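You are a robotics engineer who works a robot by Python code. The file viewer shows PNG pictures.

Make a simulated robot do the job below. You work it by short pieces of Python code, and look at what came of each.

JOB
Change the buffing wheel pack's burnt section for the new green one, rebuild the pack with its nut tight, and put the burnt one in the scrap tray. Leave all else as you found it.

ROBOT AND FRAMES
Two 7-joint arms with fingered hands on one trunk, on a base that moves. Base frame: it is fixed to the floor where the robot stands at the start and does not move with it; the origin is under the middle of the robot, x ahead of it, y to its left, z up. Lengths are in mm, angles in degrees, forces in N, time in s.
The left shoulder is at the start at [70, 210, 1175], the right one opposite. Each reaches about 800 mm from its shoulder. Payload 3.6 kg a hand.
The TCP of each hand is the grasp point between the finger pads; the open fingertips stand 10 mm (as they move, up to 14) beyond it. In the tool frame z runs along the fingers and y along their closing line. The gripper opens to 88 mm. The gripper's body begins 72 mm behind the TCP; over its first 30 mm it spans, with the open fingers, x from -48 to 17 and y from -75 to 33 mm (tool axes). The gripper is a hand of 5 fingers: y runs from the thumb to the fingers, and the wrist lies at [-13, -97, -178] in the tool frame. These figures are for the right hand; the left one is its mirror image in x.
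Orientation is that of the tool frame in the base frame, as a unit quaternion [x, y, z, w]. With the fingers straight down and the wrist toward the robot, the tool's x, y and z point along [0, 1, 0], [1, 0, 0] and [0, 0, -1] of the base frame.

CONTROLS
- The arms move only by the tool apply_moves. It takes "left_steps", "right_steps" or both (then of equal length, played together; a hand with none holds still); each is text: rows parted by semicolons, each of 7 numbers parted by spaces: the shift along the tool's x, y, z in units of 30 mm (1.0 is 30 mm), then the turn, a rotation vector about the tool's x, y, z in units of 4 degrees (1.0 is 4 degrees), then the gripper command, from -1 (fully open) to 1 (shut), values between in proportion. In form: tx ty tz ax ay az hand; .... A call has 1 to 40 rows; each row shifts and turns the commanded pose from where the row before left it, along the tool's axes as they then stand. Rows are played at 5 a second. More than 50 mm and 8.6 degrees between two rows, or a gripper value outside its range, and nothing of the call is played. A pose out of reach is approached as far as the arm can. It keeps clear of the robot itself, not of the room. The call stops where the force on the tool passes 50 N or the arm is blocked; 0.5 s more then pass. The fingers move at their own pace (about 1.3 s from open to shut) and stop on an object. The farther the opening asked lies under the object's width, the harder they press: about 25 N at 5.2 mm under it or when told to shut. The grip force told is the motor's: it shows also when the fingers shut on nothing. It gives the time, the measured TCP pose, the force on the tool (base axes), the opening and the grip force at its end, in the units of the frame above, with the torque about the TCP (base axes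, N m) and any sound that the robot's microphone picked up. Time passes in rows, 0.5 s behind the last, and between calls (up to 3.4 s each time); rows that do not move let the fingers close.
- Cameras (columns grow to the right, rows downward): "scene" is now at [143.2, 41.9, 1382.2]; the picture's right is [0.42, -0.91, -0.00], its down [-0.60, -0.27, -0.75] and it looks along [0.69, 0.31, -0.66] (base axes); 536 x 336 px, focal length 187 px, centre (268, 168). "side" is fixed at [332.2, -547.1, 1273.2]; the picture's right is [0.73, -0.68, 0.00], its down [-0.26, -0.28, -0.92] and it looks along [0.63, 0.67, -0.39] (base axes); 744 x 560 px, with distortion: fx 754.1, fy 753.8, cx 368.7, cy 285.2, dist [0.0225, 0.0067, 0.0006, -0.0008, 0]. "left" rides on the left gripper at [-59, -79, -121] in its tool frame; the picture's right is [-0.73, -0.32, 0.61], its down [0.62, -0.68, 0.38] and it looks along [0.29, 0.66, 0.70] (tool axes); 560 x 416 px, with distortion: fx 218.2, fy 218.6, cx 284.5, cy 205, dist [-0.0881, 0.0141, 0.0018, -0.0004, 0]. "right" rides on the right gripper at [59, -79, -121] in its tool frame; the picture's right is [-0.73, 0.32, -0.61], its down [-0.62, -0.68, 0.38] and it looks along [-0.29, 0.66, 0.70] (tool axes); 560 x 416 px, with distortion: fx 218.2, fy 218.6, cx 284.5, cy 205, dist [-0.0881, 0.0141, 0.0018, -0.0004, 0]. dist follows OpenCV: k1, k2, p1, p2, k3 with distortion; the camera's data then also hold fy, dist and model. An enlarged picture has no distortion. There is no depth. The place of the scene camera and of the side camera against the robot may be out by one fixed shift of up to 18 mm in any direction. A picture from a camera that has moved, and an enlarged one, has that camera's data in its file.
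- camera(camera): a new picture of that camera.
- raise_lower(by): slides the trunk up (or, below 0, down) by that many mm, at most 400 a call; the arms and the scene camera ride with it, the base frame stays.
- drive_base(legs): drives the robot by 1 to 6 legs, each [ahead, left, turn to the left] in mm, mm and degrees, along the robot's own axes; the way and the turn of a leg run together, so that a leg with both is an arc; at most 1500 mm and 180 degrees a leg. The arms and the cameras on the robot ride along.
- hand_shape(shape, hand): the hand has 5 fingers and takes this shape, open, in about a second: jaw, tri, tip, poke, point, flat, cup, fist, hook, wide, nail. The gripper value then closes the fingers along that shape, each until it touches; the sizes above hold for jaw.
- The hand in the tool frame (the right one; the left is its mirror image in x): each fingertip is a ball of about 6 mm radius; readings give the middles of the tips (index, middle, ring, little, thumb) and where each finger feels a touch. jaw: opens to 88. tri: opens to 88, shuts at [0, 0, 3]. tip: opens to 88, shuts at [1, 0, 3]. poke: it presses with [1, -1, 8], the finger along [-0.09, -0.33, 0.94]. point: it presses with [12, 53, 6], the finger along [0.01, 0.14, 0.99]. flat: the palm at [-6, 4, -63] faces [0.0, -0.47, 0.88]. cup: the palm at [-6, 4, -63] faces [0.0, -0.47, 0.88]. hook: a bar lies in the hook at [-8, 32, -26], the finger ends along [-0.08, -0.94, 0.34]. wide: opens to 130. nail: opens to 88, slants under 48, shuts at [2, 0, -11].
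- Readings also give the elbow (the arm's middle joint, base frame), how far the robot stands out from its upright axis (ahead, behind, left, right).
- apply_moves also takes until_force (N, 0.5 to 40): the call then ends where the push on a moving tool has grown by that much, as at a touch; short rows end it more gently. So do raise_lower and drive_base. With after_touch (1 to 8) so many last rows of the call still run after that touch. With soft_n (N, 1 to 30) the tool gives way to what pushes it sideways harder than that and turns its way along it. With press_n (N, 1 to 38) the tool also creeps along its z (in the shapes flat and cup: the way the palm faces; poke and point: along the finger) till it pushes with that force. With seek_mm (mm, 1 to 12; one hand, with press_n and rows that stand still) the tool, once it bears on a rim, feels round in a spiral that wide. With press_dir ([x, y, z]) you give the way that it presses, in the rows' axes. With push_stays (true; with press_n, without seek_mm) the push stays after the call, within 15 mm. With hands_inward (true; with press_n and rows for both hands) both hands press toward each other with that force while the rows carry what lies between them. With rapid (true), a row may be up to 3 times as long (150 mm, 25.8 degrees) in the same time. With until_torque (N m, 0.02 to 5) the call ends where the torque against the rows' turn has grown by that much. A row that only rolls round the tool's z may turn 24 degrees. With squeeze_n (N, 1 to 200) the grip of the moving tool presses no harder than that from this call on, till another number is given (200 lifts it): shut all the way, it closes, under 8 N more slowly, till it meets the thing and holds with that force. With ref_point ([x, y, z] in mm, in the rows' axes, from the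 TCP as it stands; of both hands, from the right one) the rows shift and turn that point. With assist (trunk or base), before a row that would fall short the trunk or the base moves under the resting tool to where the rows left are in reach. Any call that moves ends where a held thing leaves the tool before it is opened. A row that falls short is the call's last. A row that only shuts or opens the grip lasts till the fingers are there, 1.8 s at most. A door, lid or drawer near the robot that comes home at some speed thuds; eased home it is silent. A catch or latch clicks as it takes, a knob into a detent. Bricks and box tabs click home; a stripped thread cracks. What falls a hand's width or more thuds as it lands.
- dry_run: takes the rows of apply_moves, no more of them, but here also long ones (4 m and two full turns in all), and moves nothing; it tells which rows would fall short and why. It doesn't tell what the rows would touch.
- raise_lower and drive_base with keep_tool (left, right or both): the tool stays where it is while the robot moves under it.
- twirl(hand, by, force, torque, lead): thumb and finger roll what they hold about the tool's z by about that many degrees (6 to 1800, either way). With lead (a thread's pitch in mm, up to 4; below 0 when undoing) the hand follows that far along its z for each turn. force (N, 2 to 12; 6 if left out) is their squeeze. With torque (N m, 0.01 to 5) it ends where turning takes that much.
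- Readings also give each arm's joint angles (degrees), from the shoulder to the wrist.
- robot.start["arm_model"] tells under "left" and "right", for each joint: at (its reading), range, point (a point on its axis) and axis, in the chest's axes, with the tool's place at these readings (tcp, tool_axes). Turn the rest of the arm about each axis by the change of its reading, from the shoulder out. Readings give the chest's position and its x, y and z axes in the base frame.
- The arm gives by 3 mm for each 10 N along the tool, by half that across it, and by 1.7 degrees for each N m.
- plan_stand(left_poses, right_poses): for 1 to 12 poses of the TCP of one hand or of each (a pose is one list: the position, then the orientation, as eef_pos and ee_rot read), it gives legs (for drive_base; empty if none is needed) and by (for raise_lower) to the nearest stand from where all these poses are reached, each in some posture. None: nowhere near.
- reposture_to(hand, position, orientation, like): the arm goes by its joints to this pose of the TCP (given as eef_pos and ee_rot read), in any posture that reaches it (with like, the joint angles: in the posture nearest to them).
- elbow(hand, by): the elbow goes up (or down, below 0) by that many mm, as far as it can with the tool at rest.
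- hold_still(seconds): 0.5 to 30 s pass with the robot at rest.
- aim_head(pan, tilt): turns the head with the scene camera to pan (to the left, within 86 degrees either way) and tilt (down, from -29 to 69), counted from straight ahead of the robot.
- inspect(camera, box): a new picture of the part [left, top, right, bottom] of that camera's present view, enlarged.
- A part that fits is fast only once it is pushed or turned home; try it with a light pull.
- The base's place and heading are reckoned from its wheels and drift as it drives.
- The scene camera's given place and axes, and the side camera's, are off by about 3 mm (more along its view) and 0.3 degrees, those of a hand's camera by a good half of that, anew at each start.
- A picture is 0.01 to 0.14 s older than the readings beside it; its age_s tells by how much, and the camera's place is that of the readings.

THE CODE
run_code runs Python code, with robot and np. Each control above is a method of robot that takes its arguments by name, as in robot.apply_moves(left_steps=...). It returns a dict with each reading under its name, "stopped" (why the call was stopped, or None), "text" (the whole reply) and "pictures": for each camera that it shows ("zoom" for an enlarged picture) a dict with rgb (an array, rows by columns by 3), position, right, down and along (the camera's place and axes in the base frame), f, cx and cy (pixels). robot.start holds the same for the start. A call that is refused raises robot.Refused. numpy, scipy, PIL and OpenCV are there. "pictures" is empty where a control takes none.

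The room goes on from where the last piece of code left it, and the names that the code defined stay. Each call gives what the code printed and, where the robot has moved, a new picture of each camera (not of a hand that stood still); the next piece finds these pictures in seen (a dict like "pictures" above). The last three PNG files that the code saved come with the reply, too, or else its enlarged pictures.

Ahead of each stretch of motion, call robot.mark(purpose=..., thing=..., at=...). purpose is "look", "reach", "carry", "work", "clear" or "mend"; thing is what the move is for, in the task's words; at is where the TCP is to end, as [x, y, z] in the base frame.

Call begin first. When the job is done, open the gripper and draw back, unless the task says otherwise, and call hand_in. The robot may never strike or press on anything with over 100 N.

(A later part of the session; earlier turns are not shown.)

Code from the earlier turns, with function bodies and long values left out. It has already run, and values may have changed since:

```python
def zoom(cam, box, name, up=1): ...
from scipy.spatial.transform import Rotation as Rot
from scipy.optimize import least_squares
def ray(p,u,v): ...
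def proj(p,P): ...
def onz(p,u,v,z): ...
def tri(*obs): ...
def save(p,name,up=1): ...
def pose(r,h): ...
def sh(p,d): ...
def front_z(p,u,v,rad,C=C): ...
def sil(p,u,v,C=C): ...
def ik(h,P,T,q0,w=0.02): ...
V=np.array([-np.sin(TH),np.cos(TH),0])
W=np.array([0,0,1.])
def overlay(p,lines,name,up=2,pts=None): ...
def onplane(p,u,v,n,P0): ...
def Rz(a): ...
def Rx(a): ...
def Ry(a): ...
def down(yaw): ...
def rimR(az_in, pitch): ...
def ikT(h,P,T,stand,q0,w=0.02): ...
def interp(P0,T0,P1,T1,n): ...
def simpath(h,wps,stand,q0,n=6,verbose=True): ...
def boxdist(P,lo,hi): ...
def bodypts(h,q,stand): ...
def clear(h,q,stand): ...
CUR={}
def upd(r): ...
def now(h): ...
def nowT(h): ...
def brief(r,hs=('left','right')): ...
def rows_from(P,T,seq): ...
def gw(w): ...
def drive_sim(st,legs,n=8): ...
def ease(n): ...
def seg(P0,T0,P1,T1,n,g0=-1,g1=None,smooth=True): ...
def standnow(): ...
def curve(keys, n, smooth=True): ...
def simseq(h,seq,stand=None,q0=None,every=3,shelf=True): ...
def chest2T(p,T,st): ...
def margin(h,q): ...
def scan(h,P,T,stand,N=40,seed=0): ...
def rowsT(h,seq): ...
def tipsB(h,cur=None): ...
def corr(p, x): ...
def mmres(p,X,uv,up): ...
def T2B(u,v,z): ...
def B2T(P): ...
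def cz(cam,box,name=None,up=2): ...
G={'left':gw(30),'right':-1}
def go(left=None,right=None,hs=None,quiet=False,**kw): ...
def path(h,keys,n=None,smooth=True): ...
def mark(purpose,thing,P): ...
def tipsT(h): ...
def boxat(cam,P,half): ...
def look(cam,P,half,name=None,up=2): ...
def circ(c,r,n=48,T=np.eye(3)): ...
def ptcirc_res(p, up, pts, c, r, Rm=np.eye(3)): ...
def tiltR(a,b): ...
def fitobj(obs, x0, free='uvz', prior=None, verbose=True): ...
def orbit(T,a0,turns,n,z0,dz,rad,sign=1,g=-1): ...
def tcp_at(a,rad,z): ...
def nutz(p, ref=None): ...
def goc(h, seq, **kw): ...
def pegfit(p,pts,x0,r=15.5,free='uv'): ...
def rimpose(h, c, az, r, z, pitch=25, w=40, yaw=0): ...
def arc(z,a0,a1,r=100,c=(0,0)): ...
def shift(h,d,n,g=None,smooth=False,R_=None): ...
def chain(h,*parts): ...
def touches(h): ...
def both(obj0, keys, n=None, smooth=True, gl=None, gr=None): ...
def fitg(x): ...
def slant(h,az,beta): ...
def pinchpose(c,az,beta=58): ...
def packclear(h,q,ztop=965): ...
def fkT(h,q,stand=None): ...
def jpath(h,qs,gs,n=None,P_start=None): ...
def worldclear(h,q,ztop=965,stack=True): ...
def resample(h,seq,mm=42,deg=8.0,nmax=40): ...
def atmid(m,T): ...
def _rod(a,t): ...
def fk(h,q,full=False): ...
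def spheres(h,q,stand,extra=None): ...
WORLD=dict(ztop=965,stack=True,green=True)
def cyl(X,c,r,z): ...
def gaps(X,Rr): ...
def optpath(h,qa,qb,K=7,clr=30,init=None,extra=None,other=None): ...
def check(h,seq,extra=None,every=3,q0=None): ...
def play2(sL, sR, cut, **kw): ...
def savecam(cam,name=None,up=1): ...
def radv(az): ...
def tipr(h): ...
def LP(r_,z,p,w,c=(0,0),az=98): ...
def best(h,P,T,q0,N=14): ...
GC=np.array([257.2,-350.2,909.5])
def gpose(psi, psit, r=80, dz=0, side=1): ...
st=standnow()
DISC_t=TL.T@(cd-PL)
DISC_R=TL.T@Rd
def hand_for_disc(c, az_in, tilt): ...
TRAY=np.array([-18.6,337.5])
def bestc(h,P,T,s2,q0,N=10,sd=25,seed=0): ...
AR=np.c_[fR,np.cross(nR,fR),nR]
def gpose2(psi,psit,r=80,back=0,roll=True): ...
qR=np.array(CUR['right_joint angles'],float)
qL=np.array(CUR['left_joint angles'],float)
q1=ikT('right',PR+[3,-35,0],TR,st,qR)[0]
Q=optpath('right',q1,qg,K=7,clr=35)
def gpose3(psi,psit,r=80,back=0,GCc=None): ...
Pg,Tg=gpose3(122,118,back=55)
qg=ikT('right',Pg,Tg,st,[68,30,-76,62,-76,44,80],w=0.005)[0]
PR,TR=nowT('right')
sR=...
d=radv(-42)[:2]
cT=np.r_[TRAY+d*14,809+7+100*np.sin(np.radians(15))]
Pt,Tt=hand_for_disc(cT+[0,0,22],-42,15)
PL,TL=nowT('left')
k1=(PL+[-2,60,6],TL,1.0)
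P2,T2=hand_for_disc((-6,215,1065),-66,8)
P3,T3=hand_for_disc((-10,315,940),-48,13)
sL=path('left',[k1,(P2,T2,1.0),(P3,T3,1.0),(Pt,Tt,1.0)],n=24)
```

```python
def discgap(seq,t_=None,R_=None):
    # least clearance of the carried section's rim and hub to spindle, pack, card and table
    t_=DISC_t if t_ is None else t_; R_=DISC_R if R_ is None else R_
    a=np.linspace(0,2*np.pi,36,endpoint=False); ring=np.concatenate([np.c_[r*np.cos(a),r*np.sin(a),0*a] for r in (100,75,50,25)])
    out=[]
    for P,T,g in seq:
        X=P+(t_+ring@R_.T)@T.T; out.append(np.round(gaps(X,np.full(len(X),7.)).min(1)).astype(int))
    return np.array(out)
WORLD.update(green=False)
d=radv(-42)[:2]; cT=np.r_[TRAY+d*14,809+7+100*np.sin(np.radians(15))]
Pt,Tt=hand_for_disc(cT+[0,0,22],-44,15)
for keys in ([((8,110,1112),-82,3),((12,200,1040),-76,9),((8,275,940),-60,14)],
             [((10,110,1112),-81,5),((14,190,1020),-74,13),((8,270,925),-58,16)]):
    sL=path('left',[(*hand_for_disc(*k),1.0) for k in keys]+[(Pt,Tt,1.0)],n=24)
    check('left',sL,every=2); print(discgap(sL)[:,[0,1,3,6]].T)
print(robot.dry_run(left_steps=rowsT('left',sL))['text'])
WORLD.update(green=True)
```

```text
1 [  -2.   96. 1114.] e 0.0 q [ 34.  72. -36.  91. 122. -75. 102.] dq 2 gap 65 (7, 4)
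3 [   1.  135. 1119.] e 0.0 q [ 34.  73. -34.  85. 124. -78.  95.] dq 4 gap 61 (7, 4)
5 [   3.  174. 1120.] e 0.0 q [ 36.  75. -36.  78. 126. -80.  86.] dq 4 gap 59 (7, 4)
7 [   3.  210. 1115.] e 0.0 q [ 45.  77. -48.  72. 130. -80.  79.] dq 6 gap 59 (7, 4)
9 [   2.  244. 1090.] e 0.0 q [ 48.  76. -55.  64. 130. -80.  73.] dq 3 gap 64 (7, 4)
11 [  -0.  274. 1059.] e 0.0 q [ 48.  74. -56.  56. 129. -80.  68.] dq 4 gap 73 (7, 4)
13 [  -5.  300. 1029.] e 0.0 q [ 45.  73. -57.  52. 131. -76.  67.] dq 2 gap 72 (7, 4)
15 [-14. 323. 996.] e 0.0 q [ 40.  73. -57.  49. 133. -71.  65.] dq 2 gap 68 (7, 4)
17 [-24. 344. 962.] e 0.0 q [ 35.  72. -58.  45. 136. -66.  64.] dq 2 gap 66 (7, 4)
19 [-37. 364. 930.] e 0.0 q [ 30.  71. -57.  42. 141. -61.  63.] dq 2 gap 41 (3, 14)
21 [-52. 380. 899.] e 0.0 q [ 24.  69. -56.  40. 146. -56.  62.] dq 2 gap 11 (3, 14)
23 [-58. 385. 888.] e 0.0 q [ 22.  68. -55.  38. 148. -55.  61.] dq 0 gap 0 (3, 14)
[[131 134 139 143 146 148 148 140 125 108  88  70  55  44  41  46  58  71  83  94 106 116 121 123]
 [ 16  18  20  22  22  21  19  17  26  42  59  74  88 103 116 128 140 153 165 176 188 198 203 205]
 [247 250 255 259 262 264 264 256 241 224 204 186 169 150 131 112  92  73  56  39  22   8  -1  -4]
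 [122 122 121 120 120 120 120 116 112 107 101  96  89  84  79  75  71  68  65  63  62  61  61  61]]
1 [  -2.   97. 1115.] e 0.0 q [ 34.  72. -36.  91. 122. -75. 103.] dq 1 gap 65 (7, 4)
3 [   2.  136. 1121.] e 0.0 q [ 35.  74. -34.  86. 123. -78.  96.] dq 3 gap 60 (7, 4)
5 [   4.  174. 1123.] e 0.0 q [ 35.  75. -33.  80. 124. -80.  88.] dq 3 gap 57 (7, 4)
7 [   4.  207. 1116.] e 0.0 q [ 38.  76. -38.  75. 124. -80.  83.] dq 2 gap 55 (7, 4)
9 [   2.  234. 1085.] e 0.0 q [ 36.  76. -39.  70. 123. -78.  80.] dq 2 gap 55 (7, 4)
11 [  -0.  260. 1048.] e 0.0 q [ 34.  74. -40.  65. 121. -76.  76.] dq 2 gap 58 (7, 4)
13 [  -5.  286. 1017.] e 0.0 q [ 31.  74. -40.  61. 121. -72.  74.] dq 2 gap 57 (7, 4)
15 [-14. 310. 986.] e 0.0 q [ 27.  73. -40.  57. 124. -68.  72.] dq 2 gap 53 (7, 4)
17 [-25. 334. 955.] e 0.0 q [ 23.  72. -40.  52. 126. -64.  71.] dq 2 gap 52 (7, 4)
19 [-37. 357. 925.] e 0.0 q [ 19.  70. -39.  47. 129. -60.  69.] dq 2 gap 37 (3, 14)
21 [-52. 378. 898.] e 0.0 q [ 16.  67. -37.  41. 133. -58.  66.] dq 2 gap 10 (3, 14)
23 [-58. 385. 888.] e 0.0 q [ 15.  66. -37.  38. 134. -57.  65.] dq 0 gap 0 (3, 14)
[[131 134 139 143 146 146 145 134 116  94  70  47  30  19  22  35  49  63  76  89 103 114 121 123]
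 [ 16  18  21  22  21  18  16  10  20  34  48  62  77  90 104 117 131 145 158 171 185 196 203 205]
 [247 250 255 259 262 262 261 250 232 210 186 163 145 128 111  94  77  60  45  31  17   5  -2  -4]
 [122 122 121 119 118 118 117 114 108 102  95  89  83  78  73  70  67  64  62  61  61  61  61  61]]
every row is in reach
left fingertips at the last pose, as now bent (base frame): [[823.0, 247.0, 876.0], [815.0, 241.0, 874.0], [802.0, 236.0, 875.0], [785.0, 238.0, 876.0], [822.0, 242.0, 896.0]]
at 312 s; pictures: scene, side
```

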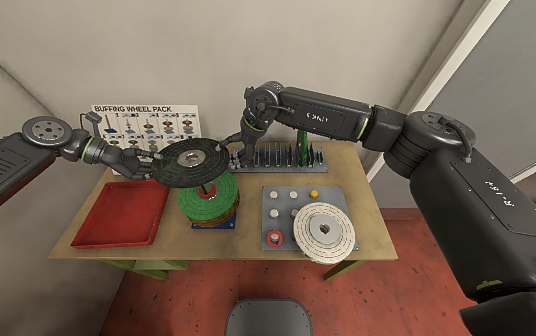

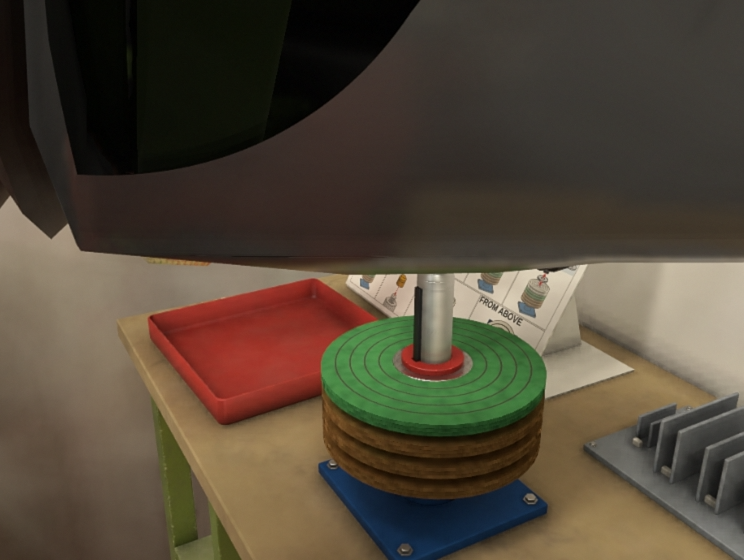

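```python
WORLD.update(green=False)
keys=[((6,112,1116),-78,3),((10,202,1040),-72,9),((6,277,940),-58,14)]
sL=path('left',[(*hand_for_disc(*k),1.0) for k in keys]+[(Pt,Tt,1.0)],n=24)
check('left',sL,every=6); WORLD.update(green=True)
mark('carry','burnt section',Pt)
r=go(sL,sR)
print(CUR['left_fingertips'])
pT=cz('scene',[60,150,190,260],'a.png'); pG=look('right',(240,-350,930),130,'b.png')
```

```text
5 [  -4.  174. 1124.] e 0.0 q [ 30.  78. -32.  83. 128. -75.  88.] dq 3 gap 41 (7, 4)
11 [  -7.  273. 1061.] e 0.0 q [ 29.  75. -34.  63. 124. -78.  75.] dq 3 gap 50 (7, 4)
17 [-28. 344. 964.] e 0.0 q [ 21.  71. -35.  50. 125. -67.  69.] dq 2 gap 52 (7, 4)
23 [-58. 385. 888.] e 0.0 q [ 14.  65. -32.  38. 130. -58.  66.] dq 0 gap 0 (3, 14)
t 318.5 stopped: None
left T [-57.7 385.3 887.4] z [ 0.69 -0.66 -0.28] y [-0.08  0.32 -0.94] F [ 0.48 -0.29 -2.3 ] M [0.1  0.08 0.  ] w 12.2 gf 24.8
   q [11.7, 66.6, -32.1, 41.2, 132.3, -56.7, 66.6] elb [-363.  279. 1174.]
right T [ 187.2 -351.3 1029.7] z [ 0.46 -0.03 -0.89] y [ 0.04  1.   -0.02] F [-0.07 -0.12  0.4 ] M [-0.    0.02  0.  ] w 48.9 gf 0.1
   q [78.1, 35.2, -89.5, 66.2, -71.1, 41.2, 101.0] elb [-149. -571. 1248.]
  > left_touch: [[-7.3, 11.1, 3.4], [9.4, 8.7, 3.1], [22.6, 6.6, 1.3], -, [-0.7, -4.4, -0.8]]
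  > left joints allow a turn about the tool's z of: [80.0, -10.0]
  > right joints allow a turn about the tool's z of: [20.0, -60.0]
[[-6.4, 13.9, 2.8], [10.5, 12.7, 2.9], [22.4, 10.9, 0.5], [36.8, 9.8, -11.5], [-1.6, -7.7, 0.8]]
at 318 s; pictures: scene, right, left, side, a.png, b.png
```

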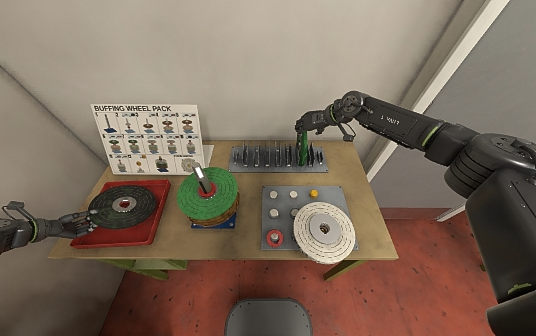

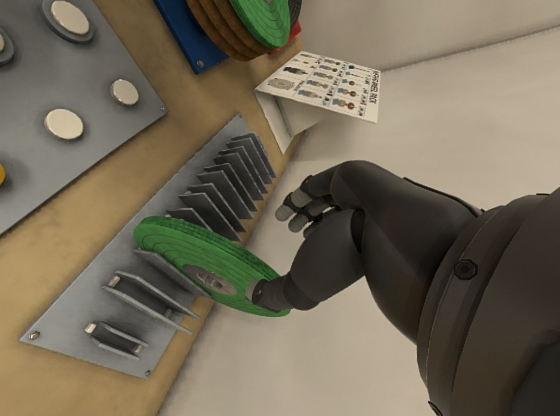

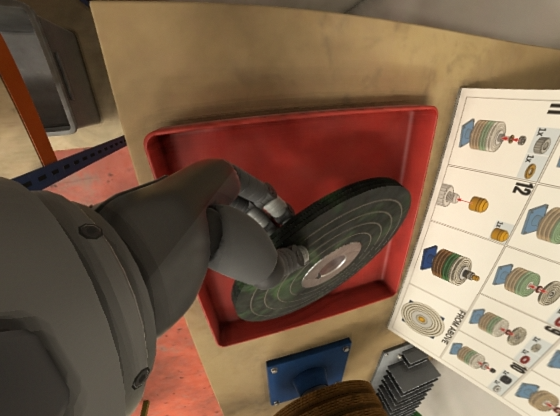

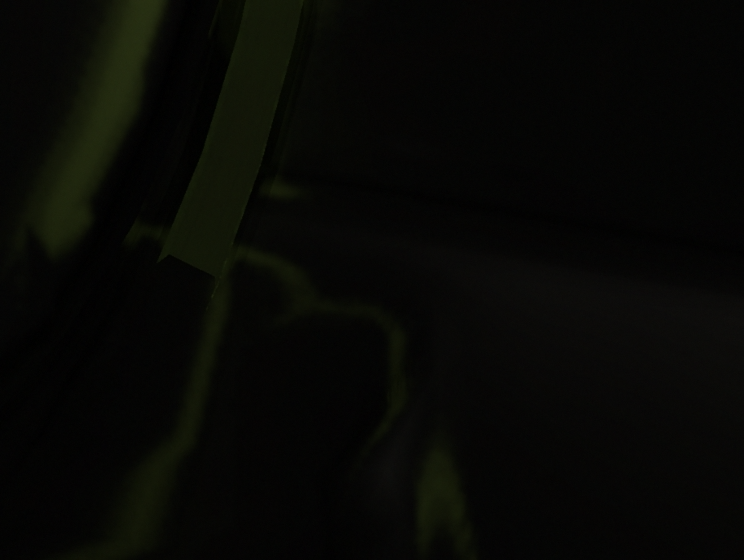

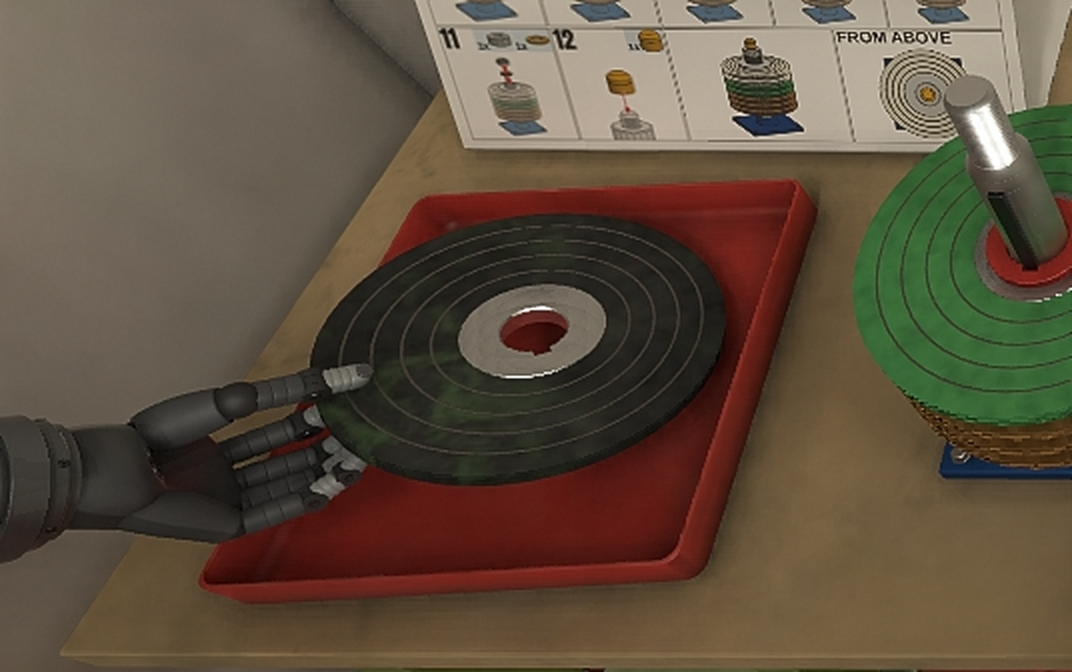

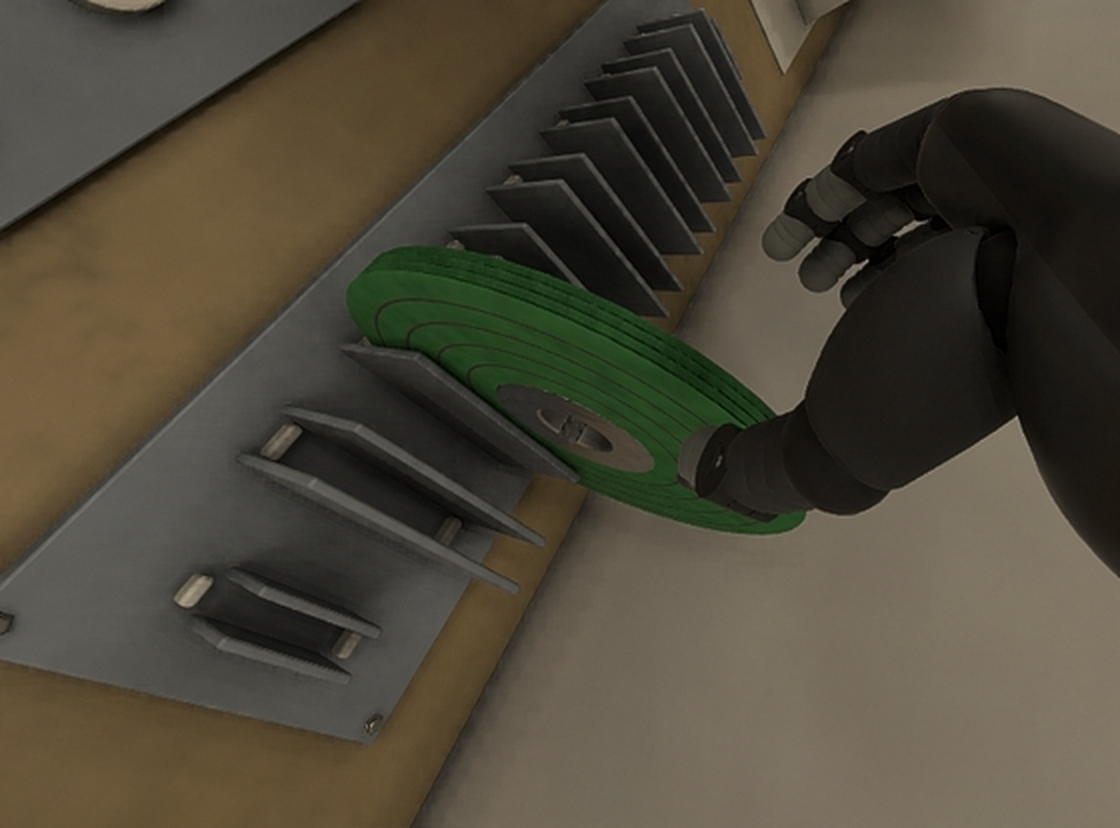

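```python
pL=cz('left',[200,140,440,340],'a.png')
rimT=[(311,355),(325,318),(370,275),(440,238),(510,219),(570,214),(640,226),(700,260),(725,310),(712,365),(665,415),(590,457),(470,478),(400,468),(345,440)]
x=fitobj([(pT,2,rimT,100,0)],[-8,328,870,10,10],'uvzab')
n=tiltR(x[3],x[4])[:,2]; print(n,np.degrees(np.arccos(n[2])),np.degrees(np.arctan2(n[1],n[0])))
rimG=[(347,295),(362,275),(400,268),(460,275),(540,300),(620,340),(690,385),(803,520),(770,534),(710,528),(640,508),(590,485),(372,338)]
def vring(c,r,a=0,b=0,n=180):
    t=np.linspace(0,2*np.pi,n); Rm=Rz(a)@Rx(b); return np.array(c)+np.c_[r*np.cos(t),0*t,r*np.sin(t)]@Rm.T
```

```text
fit [-11.64 328.47 857.24  20.2   14.64] rms 0.48
[ 0.25 -0.34  0.91] 24.946662005580976 -54.06249497168593
at 318 s; pictures: a.png
```

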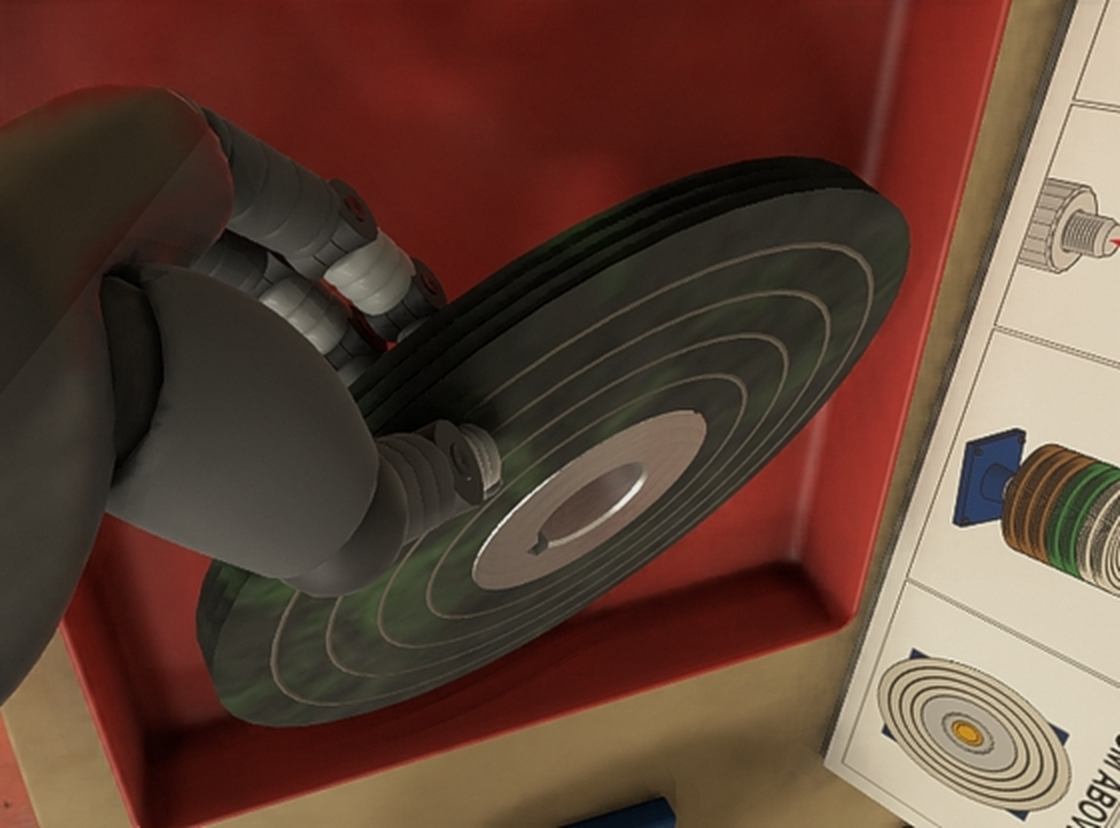

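```python
rimL=[(480,342),(560,288),(660,230),(760,197),(830,190),(885,203),(909,240),(903,290),(860,370),(790,455),(700,535),(600,610),(500,665),(400,708),(300,727),(240,716),(214,675),(217,620)]
hubL=[(473,570),(490,528),(540,478),(600,438),(660,414),(697,411),(706,432),(685,475),(630,528),(560,572),(500,589)]
xl=fitobj([(pL,2,rimL,100,0),(pL,2,hubL,36.5,0)],x,'uvzab')
xs=fitobj([(pL,2,rimL,100,0),(pT,2,rimT,100,0)],x,'uvzab')
for x_ in (xl,xs):
    n=tiltR(x_[3],x_[4])[:,2]; tl=np.arccos(n[2]); print(np.degrees(tl),np.degrees(np.arctan2(n[1],n[0])),'low',x_[2]-14*np.cos(tl)-100*np.sin(tl), nowT('left')[1].T@n, nowT('left')[1].T@(x_[:3]-7*n-nowT('left')[0]))
print(CUR['left_wrist_force'],CUR['left_torque'])
```

```text
fit [ -8.13 325.28 857.08  18.6   13.17] rms 0.55
fit [-11.02 327.3  858.78  19.38  13.65] rms 1.35
22.790363418081775 -54.69663275178723 low 805.4384528791012 [-0.1  -0.99  0.1 ] [11.17 12.31 81.94]
23.707525377167414 -54.83707717191378 low 805.7503023443895 [-0.1  -0.99  0.12] [11.54 11.58 78.01]
[0.4, -0.4, -2.3] [0.12, 0.05, 0.0]
at 318 s; pictures: none, as the robot has not moved
```

```python
pS=look('scene',(257,-350,910),110,'b.png')
pH=look('right',(257,-357,910),40,'c.png')
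rimG=[(346,296),(358,277),(400,268),(460,277),(540,303),(620,343),(690,388),(803,520),(770,534),(710,528),(640,508),(590,486),(372,338)]
hubG=[(496,395),(505,385),(540,385),(590,403),(635,433),(654,460),(645,472),(600,468),(515,420)]
def fitv(obs,x0):
    def f(x):
        Rm=Rz(x[3])@Rx(90+x[4]); o=[]
        for p,pts,r,dz in obs: o+=ptcirc_res(p,2,pts,x[:3]+Rm[:,2]*dz,r,Rm)
        return o
    s=least_squares(f,x0); print(np.round(s.x,1),round(float(np.sqrt(np.mean(s.fun**2))),2)); return s.x
xg=fitv([(pG,rimG,100,0),(pG,hubG,36.5,0)],[257,-357,910,0,0])
Rm=Rz(xg[3])@Rx(90+xg[4])
overlay(pG,[circ(xg[:3],100,96,Rm),circ(xg[:3]-14*Rm[:,2],100,96,Rm),circ(xg[:3],36.5,48,Rm),circ(xg[:3],17,48,Rm)],'a.png')
```

```text
[ 260.6 -356.8  907.1   -0.7   -0.2] 1.19
at 318 s; pictures: b.png, c.png, a.png
```

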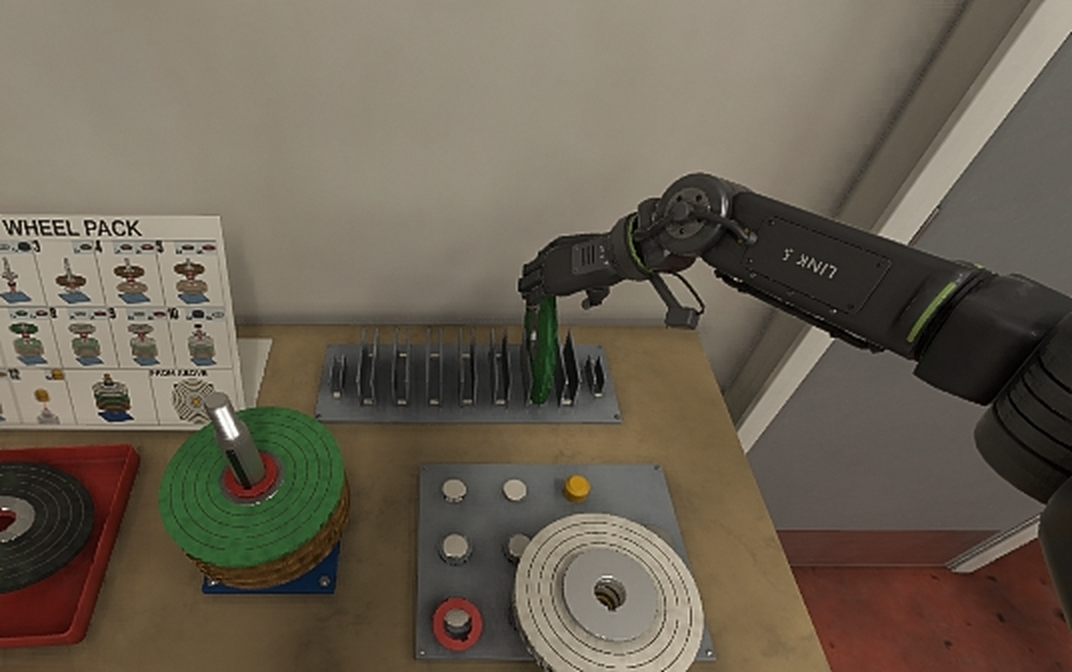

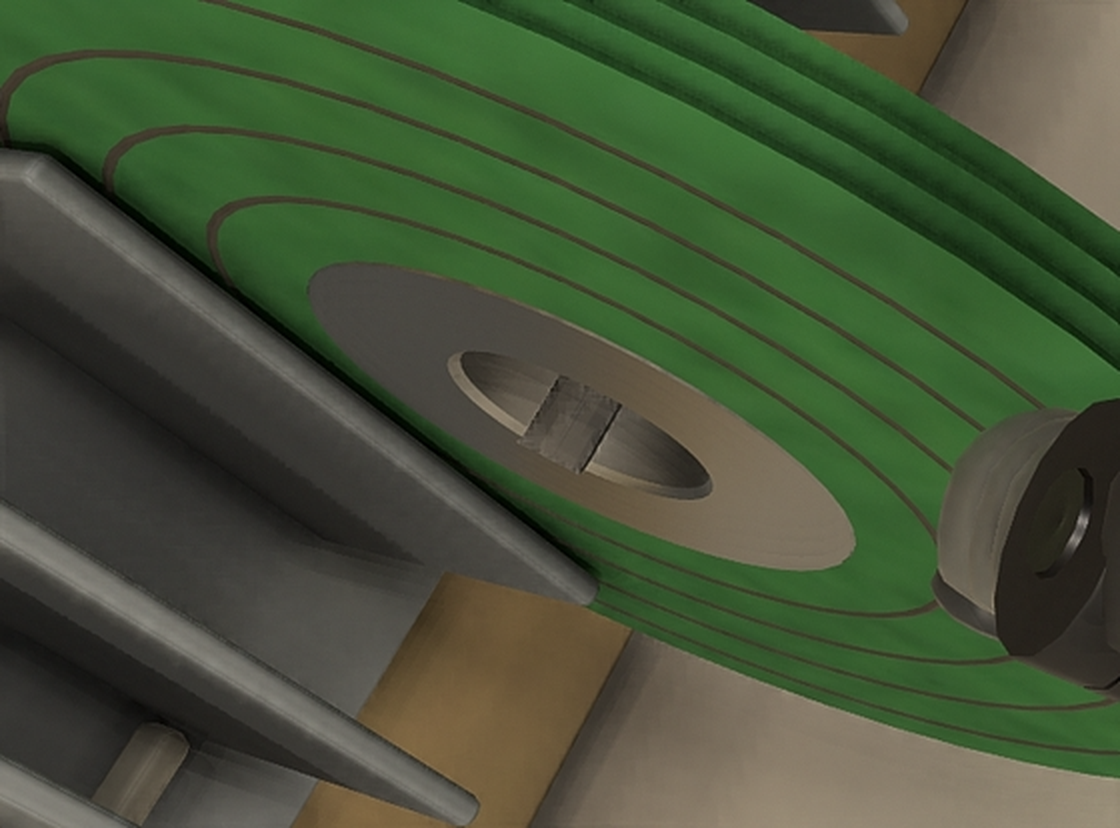

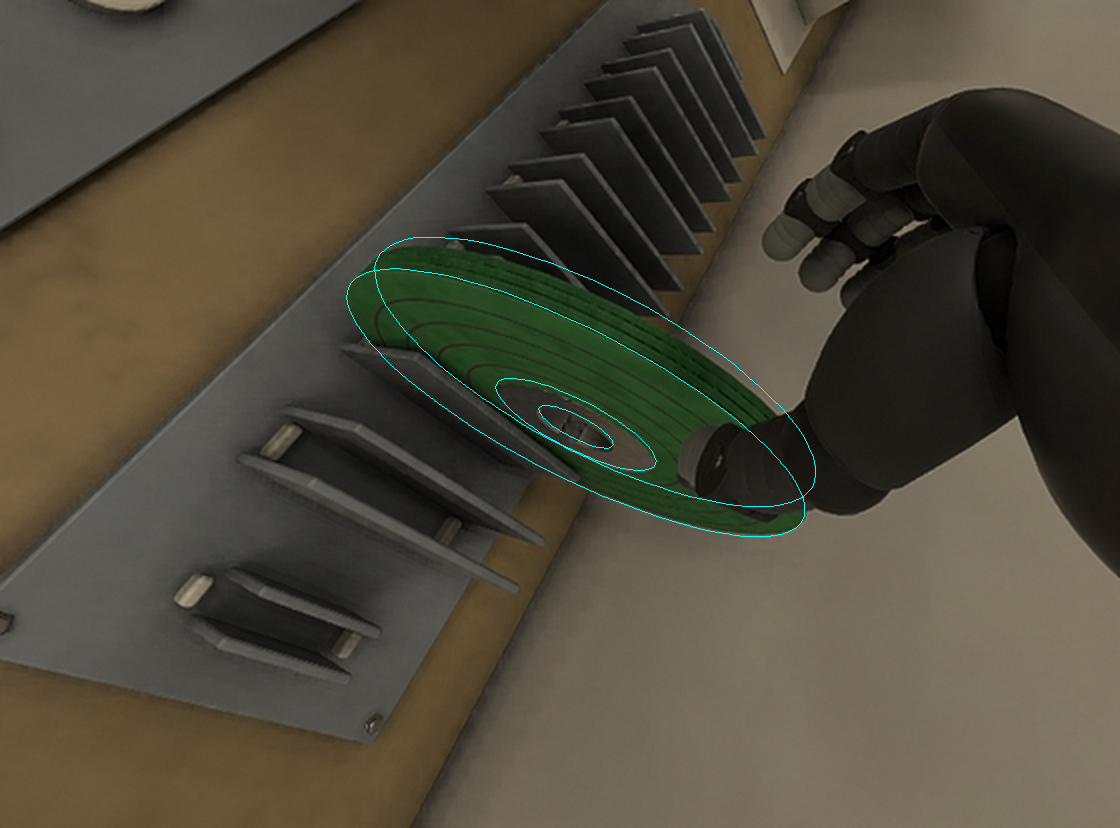

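```python
GC=np.array([258.5,-352.5,908.5])
tip0=tipsT('left')[1]; print(tip0)
def LT(tip,az_in,p,w,roll=0):
    T=rimR(az_in,p)@Rz(roll); return (np.array(tip,float)-T@np.array([9,w/2+5.5,2.6]),T,gw(w))
PL,TL=nowT('left'); Tl=rimR(-44,16.3); print(np.degrees(Rot.from_matrix(Tl.T@TL).as_rotvec()))
rl=np.degrees(Rot.from_matrix(Tl.T@TL).as_rotvec())[2]
bk=radv(137)
t1=np.array([tip0[0],tip0[1],0])
keys=[LT(t1+W*(tip0[2]-8),-44,17,26,rl*0.8),LT(t1+bk*2+W*842,-44,22,52,rl*0.3),LT(t1+bk*5+W*820,-44,27,76,0),LT(t1+bk*18+W*818.5,-44,28,80,0),LT(t1+bk*36+W*820,-44,29,80,0)]
sL=path('left',keys,n=18)
WORLD.update(green=False); check('left',sL,every=6)
Pg2,Tg2=gpose3(122,118,r=76)
sR=path('right',[(Pg2,Tg2,gw(38))],n=12); check('right',sR,every=6)
print(robot.dry_run(left_steps=rowsT('left',sL))['text'])
mark('carry','burnt section',keys[-1][0])
r=go(sL,sR,until_force=10)
print(tipsT('left'))
pT=cz('scene',[60,150,190,260],'a.png'); pG=look('right',(225,-350,965),60,'b.png')
```

```text
[-64.16 380.32 872.79]
[-0.21 -0.39 10.19]
5 [-56. 381. 878.] e 0.0 q [ 18.  65. -37.  38. 126. -60.  73.] dq 1 gap -7 (3, 14)
11 [-49. 378. 861.] e 0.0 q [ 26.  62. -43.  34. 117. -61.  82.] dq 1 gap -9 (3, 13)
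17 [-70. 398. 861.] e 0.0 q [ 26.  63. -44.  32. 117. -63.  81.] dq 0 gap -9 (3, 13)
5 [ 202. -352. 1003.] e 0.0 q [ 74.  30. -87.  56. -68.  42.  93.] dq 2 gap 113 (4, 13)
11 [ 217. -352.  976.] e 0.0 q [ 71.  24. -84.  44. -65.  44.  84.] dq 0 gap 86 (4, 13)
every row is in reach
left fingertips at the last pose, as now bent (base frame): [[815.0, 265.0, 849.0], [802.0, 256.0, 850.0], [790.0, 251.0, 853.0], [774.0, 251.0, 859.0], [816.0, 255.0, 869.0]]
t 323.3 stopped: None
left T [-70.9 397.5 861.7] z [ 0.63 -0.61 -0.48] y [-0.35  0.34 -0.88] F [-1.14  0.03 -0.6 ] M [-0.01 -0.    0.01] w 80.1 gf 0.1
   q [23.7, 64.3, -42.4, 34.4, 116.6, -62.3, 81.6] elb [-331.  271. 1174.]
right T [ 219.3 -352.5  976.5] z [ 0.47 -0.02 -0.88] y [ 0.04  1.   -0.01] F [ 0.46  0.22 -1.  ] M [ 0.01 -0.02  0.  ] w 38.6 gf 0.1
   q [71.4, 24.5, -83.7, 44.3, -64.7, 43.9, 83.9] elb [-136. -517. 1214.]
  > left joints allow a turn about the tool's z of: [90.0, 0.0]
  > right joints allow a turn about the tool's z of: [30.0, -10.0]
[[ -81.51  414.54  819.59]
 [ -91.56  404.65  819.99]
 [-102.31  394.46  820.9 ]
 [-121.94  395.49  828.39]
 [ -52.79  380.32  901.98]]
at 323 s; pictures: scene, right, left, side, a.png, b.png
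```

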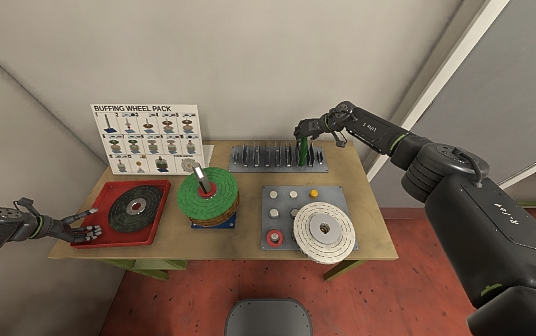

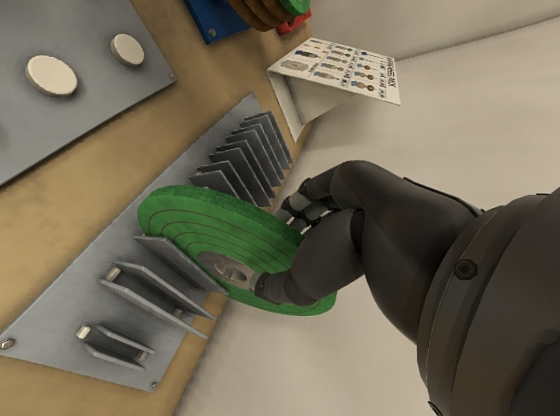

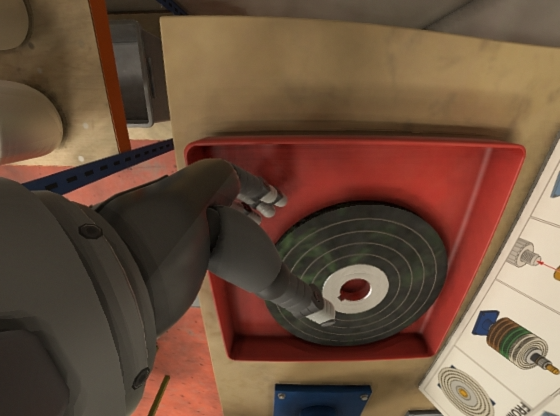

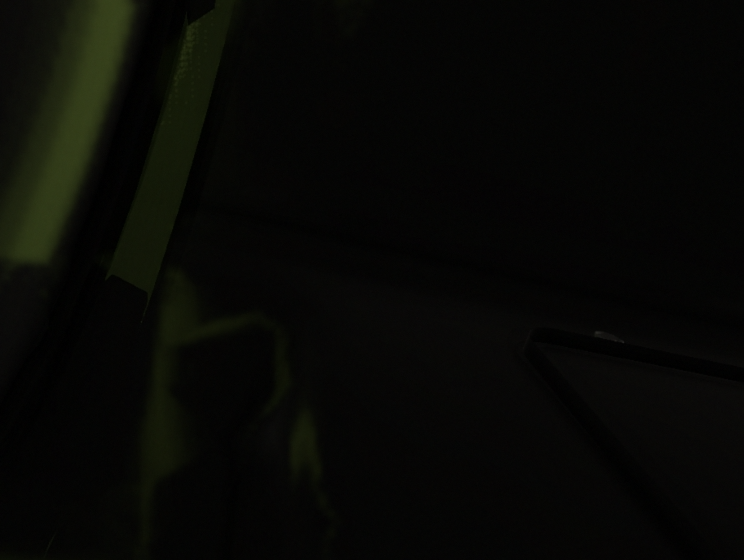

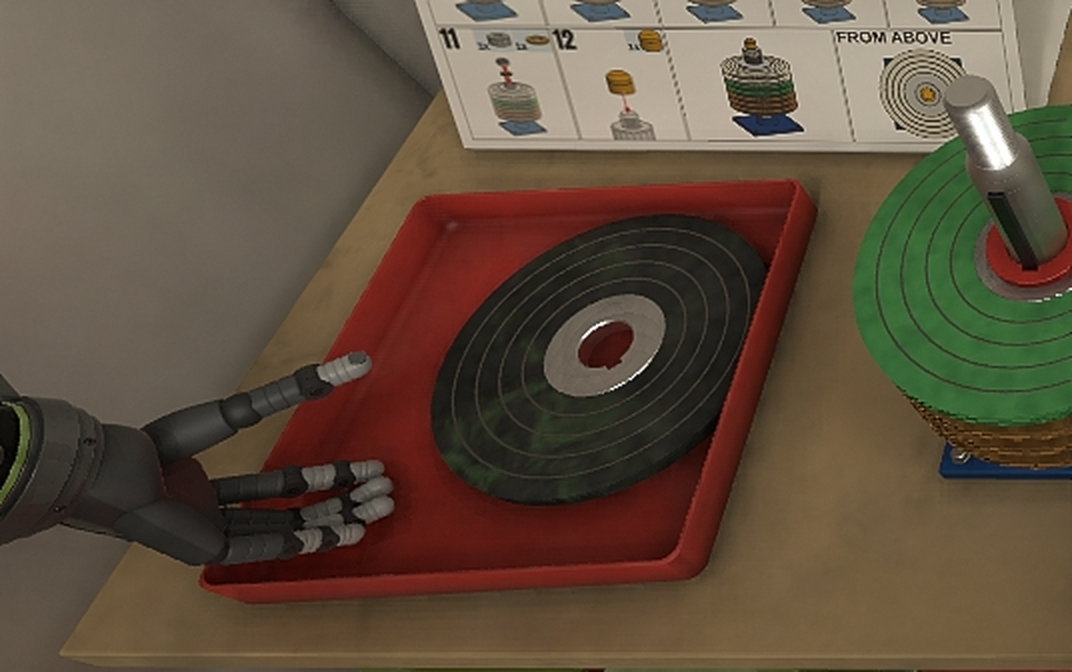

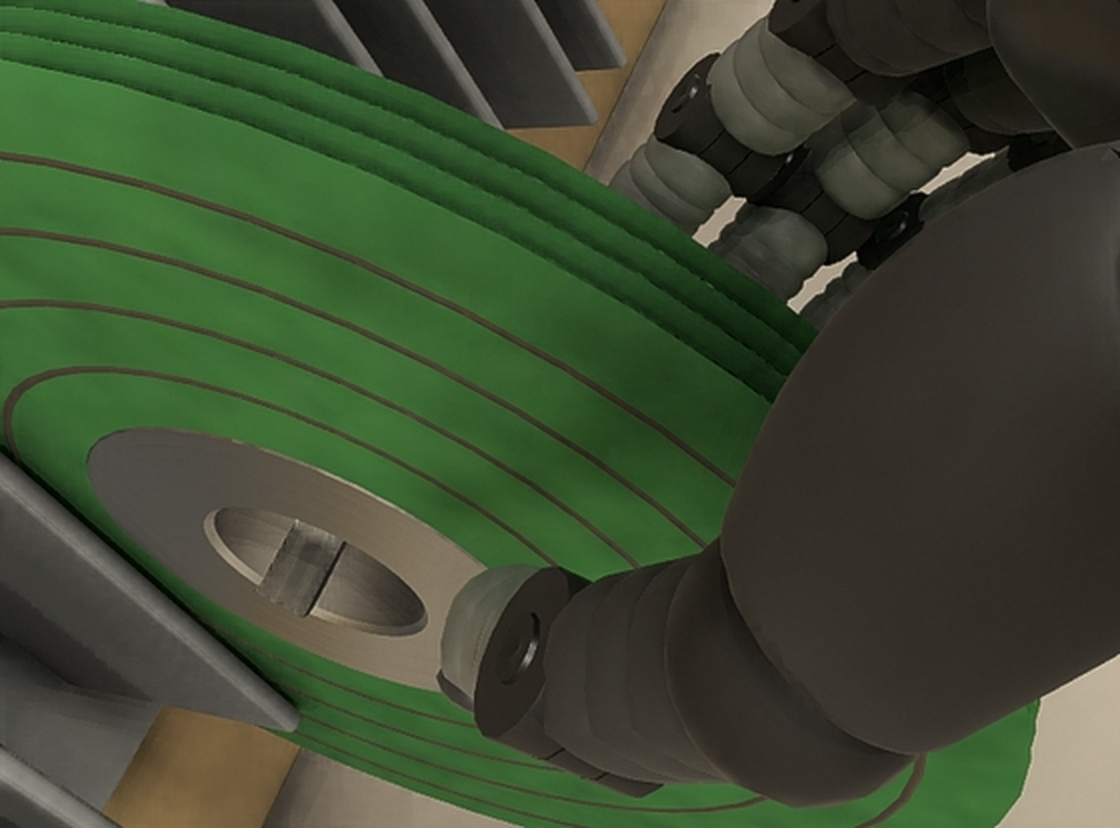

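```python
PR,TR=nowT('right')
nG=TR.T@(-V); fG=np.array([0,0,1.])-nG*nG[2]; fG/=np.linalg.norm(fG); GR=np.c_[fG,np.cross(nG,fG),nG]
Gt=TR.T@(np.array([258.5,-350.5,908.5])-PR); print(Gt,nG)
kw=GR.T@TR.T@np.array([np.cos(np.radians(-52.7)),0,np.sin(np.radians(-52.7))]); print('keyway vs forward',np.degrees(np.arctan2(kw[1],kw[0])))
def hand_for_green(c,az_in,tilt):
    T=Rz(az_in)@Ry(tilt)@GR.T; return np.array(c,float)-T@Gt,T
Pe,Te=hand_for_green((0,0,1122),108,-2)
rv=Rot.from_matrix(Te@TR.T).as_rotvec(); print(np.degrees(np.linalg.norm(rv)))
Ti=lambda s: Rot.from_rotvec(rv*s).as_matrix()@TR
close=[(PR,TR,g) for g in (gw(22),gw(10),1.0,1.0)]
P1=PR+[-2,0,35]; P2=PR+[-18,0,95]
body=curve([(PR,TR,1.0),(P1,TR,1.0),(P2,TR,1.0),(np.array([150,-305,1118.]),Ti(0.35),1.0),(np.array([80,-215,1140.]),Ti(0.75),1.0),(Pe+[8,-40,12],Ti(0.96),1.0),(Pe,Te,1.0)],30)
sR=close+body
WORLD.update(green=False,ztop=951); check('right',sR,every=3); print(discgap(sR,Gt,GR)[:,[0,1,4,5,6]].T)
PL,TL=nowT('left')
kL=[(PL+[8,-8,45],TL,gw(74)),(*rimpose('left',(0,0),118,270,960,22,60),gw(60)),(*rimpose('left',(0,0),104,180,1045,16,52),gw(52)),LP(132,1072,12,50,az=100)]
sL=path('left',kL,n=24); check('left',sL,every=3)
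print(robot.dry_run(right_steps=rowsT('right',sR))['text']); print(robot.dry_run(left_steps=rowsT('left',sL))['text'])
```

```text
[-2.92  4.01 78.35] [ 0.18 -0.98 -0.09]
keyway vs forward 9.140850154257171
177.55487249053513
2 [ 219. -352.  976.] e 0.0 q [ 71.  24. -83.  42. -64.  45.  83.] dq 0 gap 87 (4, 13)
5 [ 218. -352. 1004.] e 0.0 q [ 74.  26. -85.  48. -66.  45.  88.] dq 4 gap 114 (4, 13)
8 [ 193. -351. 1083.] e 0.0 q [ 84.  34. -90.  64. -70.  48. 111.] dq 9 gap 141 (5, 15)
11 [ 175. -337. 1103.] e 0.0 q [ 90.  31. -94.  62. -69.  55. 136.] dq 7 gap 146 (5, 15)
14 [ 159. -316. 1114.] e 0.0 q [ 92.  26. -96.  57. -66.  61. 156.] dq 6 gap 153 (5, 17)
17 [ 140. -294. 1123.] e 0.0 q [  99.   22. -111.   54.  -48.   62.  171.] dq 14 gap 162 (5, 18)
20 [ 120. -271. 1131.] e 5.0 q [ 110.   12. -146.   51.   -4.   61.  171.] dq 9 gap 172 (5, 18)
21 [ 112. -262. 1133.] e 13.4 q [ 108.   13. -146.   52.    0.   62.  171.] dq 4 gap 176 (5, 18)
22 [ 105. -252. 1135.] e 21.1 q [ 108.   15. -146.   56.    4.   60.  171.] dq 4 gap 186 (5, 9)
23 [  98. -242. 1137.] e 28.1 q [ 108.   17. -146.   62.    9.   55.  171.] dq 6 gap 199 (4, 15)
24 [  90. -231. 1139.] e 35.3 q [ 109.   19. -146.   71.   16.   47.  171.] dq 8 gap 189 (0, 14)
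25 [  82. -219. 1140.] e 44.3 q [ 111.   21. -146.   81.   24.   37.  171.] dq 10 gap 163 (0, 14)
26 [  74. -205. 1141.] e 54.8 q [ 113.   21. -146.   92.   35.   27.  171.] dq 10 gap 140 (0, 14)
27 [  65. -190. 1141.] e 61.3 q [ 115.   20. -146.   99.   46.   20.  171.] dq 11 gap 127 (0, 14)
28 [  56. -172. 1142.] e 62.3 q [ 117.   18. -146.  103.   57.   17.  171.] dq 10 gap 119 (0, 14)
29 [  47. -151. 1142.] e 60.2 q [ 118.   15. -146.  105.   67.   16.  171.] dq 10 gap 103 (1, 13)
30 [  38. -126. 1143.] e 56.8 q [ 119.   12. -146.  106.   77.   17.  171.] dq 10 gap 84 (1, 13)
31 [  31. -101. 1140.] e 53.6 q [ 119.    8. -146.  106.   86.   18.  171.] dq 8 gap 65 (1, 13)
32 [  27.  -81. 1133.] e 50.9 q [ 117.    7. -143.  105.   90.   16.  171.] dq 3 gap 47 (1, 13)
33 [  26.  -74. 1131.] e 49.7 q [ 114.    9. -139.  105.   90.   11.  171.] dq 4 gap 39 (1, 13)
[[257 257 257 257 257 257 255 252 242 230 218 204 191 177 163 150 139 128 118 110 103  98  96  96  99 105 113 123 134 146 159 167 163 161]
 [339 339 339 339 339 339 336 330 319 306 292 277 261 245 229 213 197 182 166 151 135 118 102  85  68  52  36  25  25  32  40  42  37  35]
 [ -7  -7  -7  -7  -7  -7  -7  22  29  34  39  44  50  59  70  85 102 120 140 160 180 199 218 235 250 262 271 276 277 275 272 268 261 258]
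 [ 15  15  15  15  16  17  23  36  52  69  85 102 118 135 152 168 183 197 210 220 228 235 241 245 248 252 255 258 261 264 268 270 271 271]
 [440 440 440 440 440 440 440 439 431 421 409 396 382 367 352 337 323 309 295 280 265 250 234 218 202 185 174 167 154 147 141 134 131 130]]
2 [-64. 393. 893.] e 0.0 q [ 22.  70. -43.  44. 117. -61.  88.] dq 5 gap 11 (3, 13)
5 [-70. 366. 932.] e 0.0 q [ 15.  79. -42.  60. 124. -58.  91.] dq 5 gap 25 (7, 4)
8 [-92. 309. 957.] e 0.0 q [  8.  92. -46.  80. 136. -48.  88.] dq 6 gap 5 (7, 4)
11 [-111.  250.  982.] e 0.0 q [  8. 100. -51.  95. 142. -41.  85.] dq 4 gap 0 (7, 4)
14 [-102.  215. 1015.] e 0.0 q [  9. 101. -46. 100. 140. -45.  87.] dq 3 gap 1 (7, 4)
17 [ -56.  189. 1055.] e 0.0 q [ 14.  91. -33.  95. 127. -62.  97.] dq 6 gap 9 (7, 4)
20 [ -23.  153. 1089.] e 0.0 q [ 26.  79. -30.  92. 118. -75. 103.] dq 3 gap 36 (7, 4)
23 [ -13.  128. 1102.] e 0.0 q [ 30.  75. -30.  92. 116. -78. 106.] dq 0 gap 51 (7, 4)
right hand would fall short: row 22, 23, 24, 25, 26, 27, 28, 29, 30, 31, 32, 33 (row 22: joint 3, 7 at its end (1 is at the shoulder); short by 13.0 mm and 8.0 degrees; another posture of the arm reaches the last pose; with assist the robot looks for a place from which the rows are in reach)
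right fingertips at the last pose, as now bent (base frame): [[803.0, -220.0, 1106.0], [789.0, -220.0, 1104.0], [775.0, -226.0, 1101.0], [764.0, -237.0, 1098.0], [788.0, -219.0, 1156.0]]
every row is in reach
left fingertips at the last pose, as now bent (base frame): [[809.0, -11.0, 1057.0], [795.0, -10.0, 1057.0], [780.0, -7.0, 1058.0], [769.0, 9.0, 1061.0], [802.0, -29.0, 1148.0]]
at 323 s; pictures: scene, side
```

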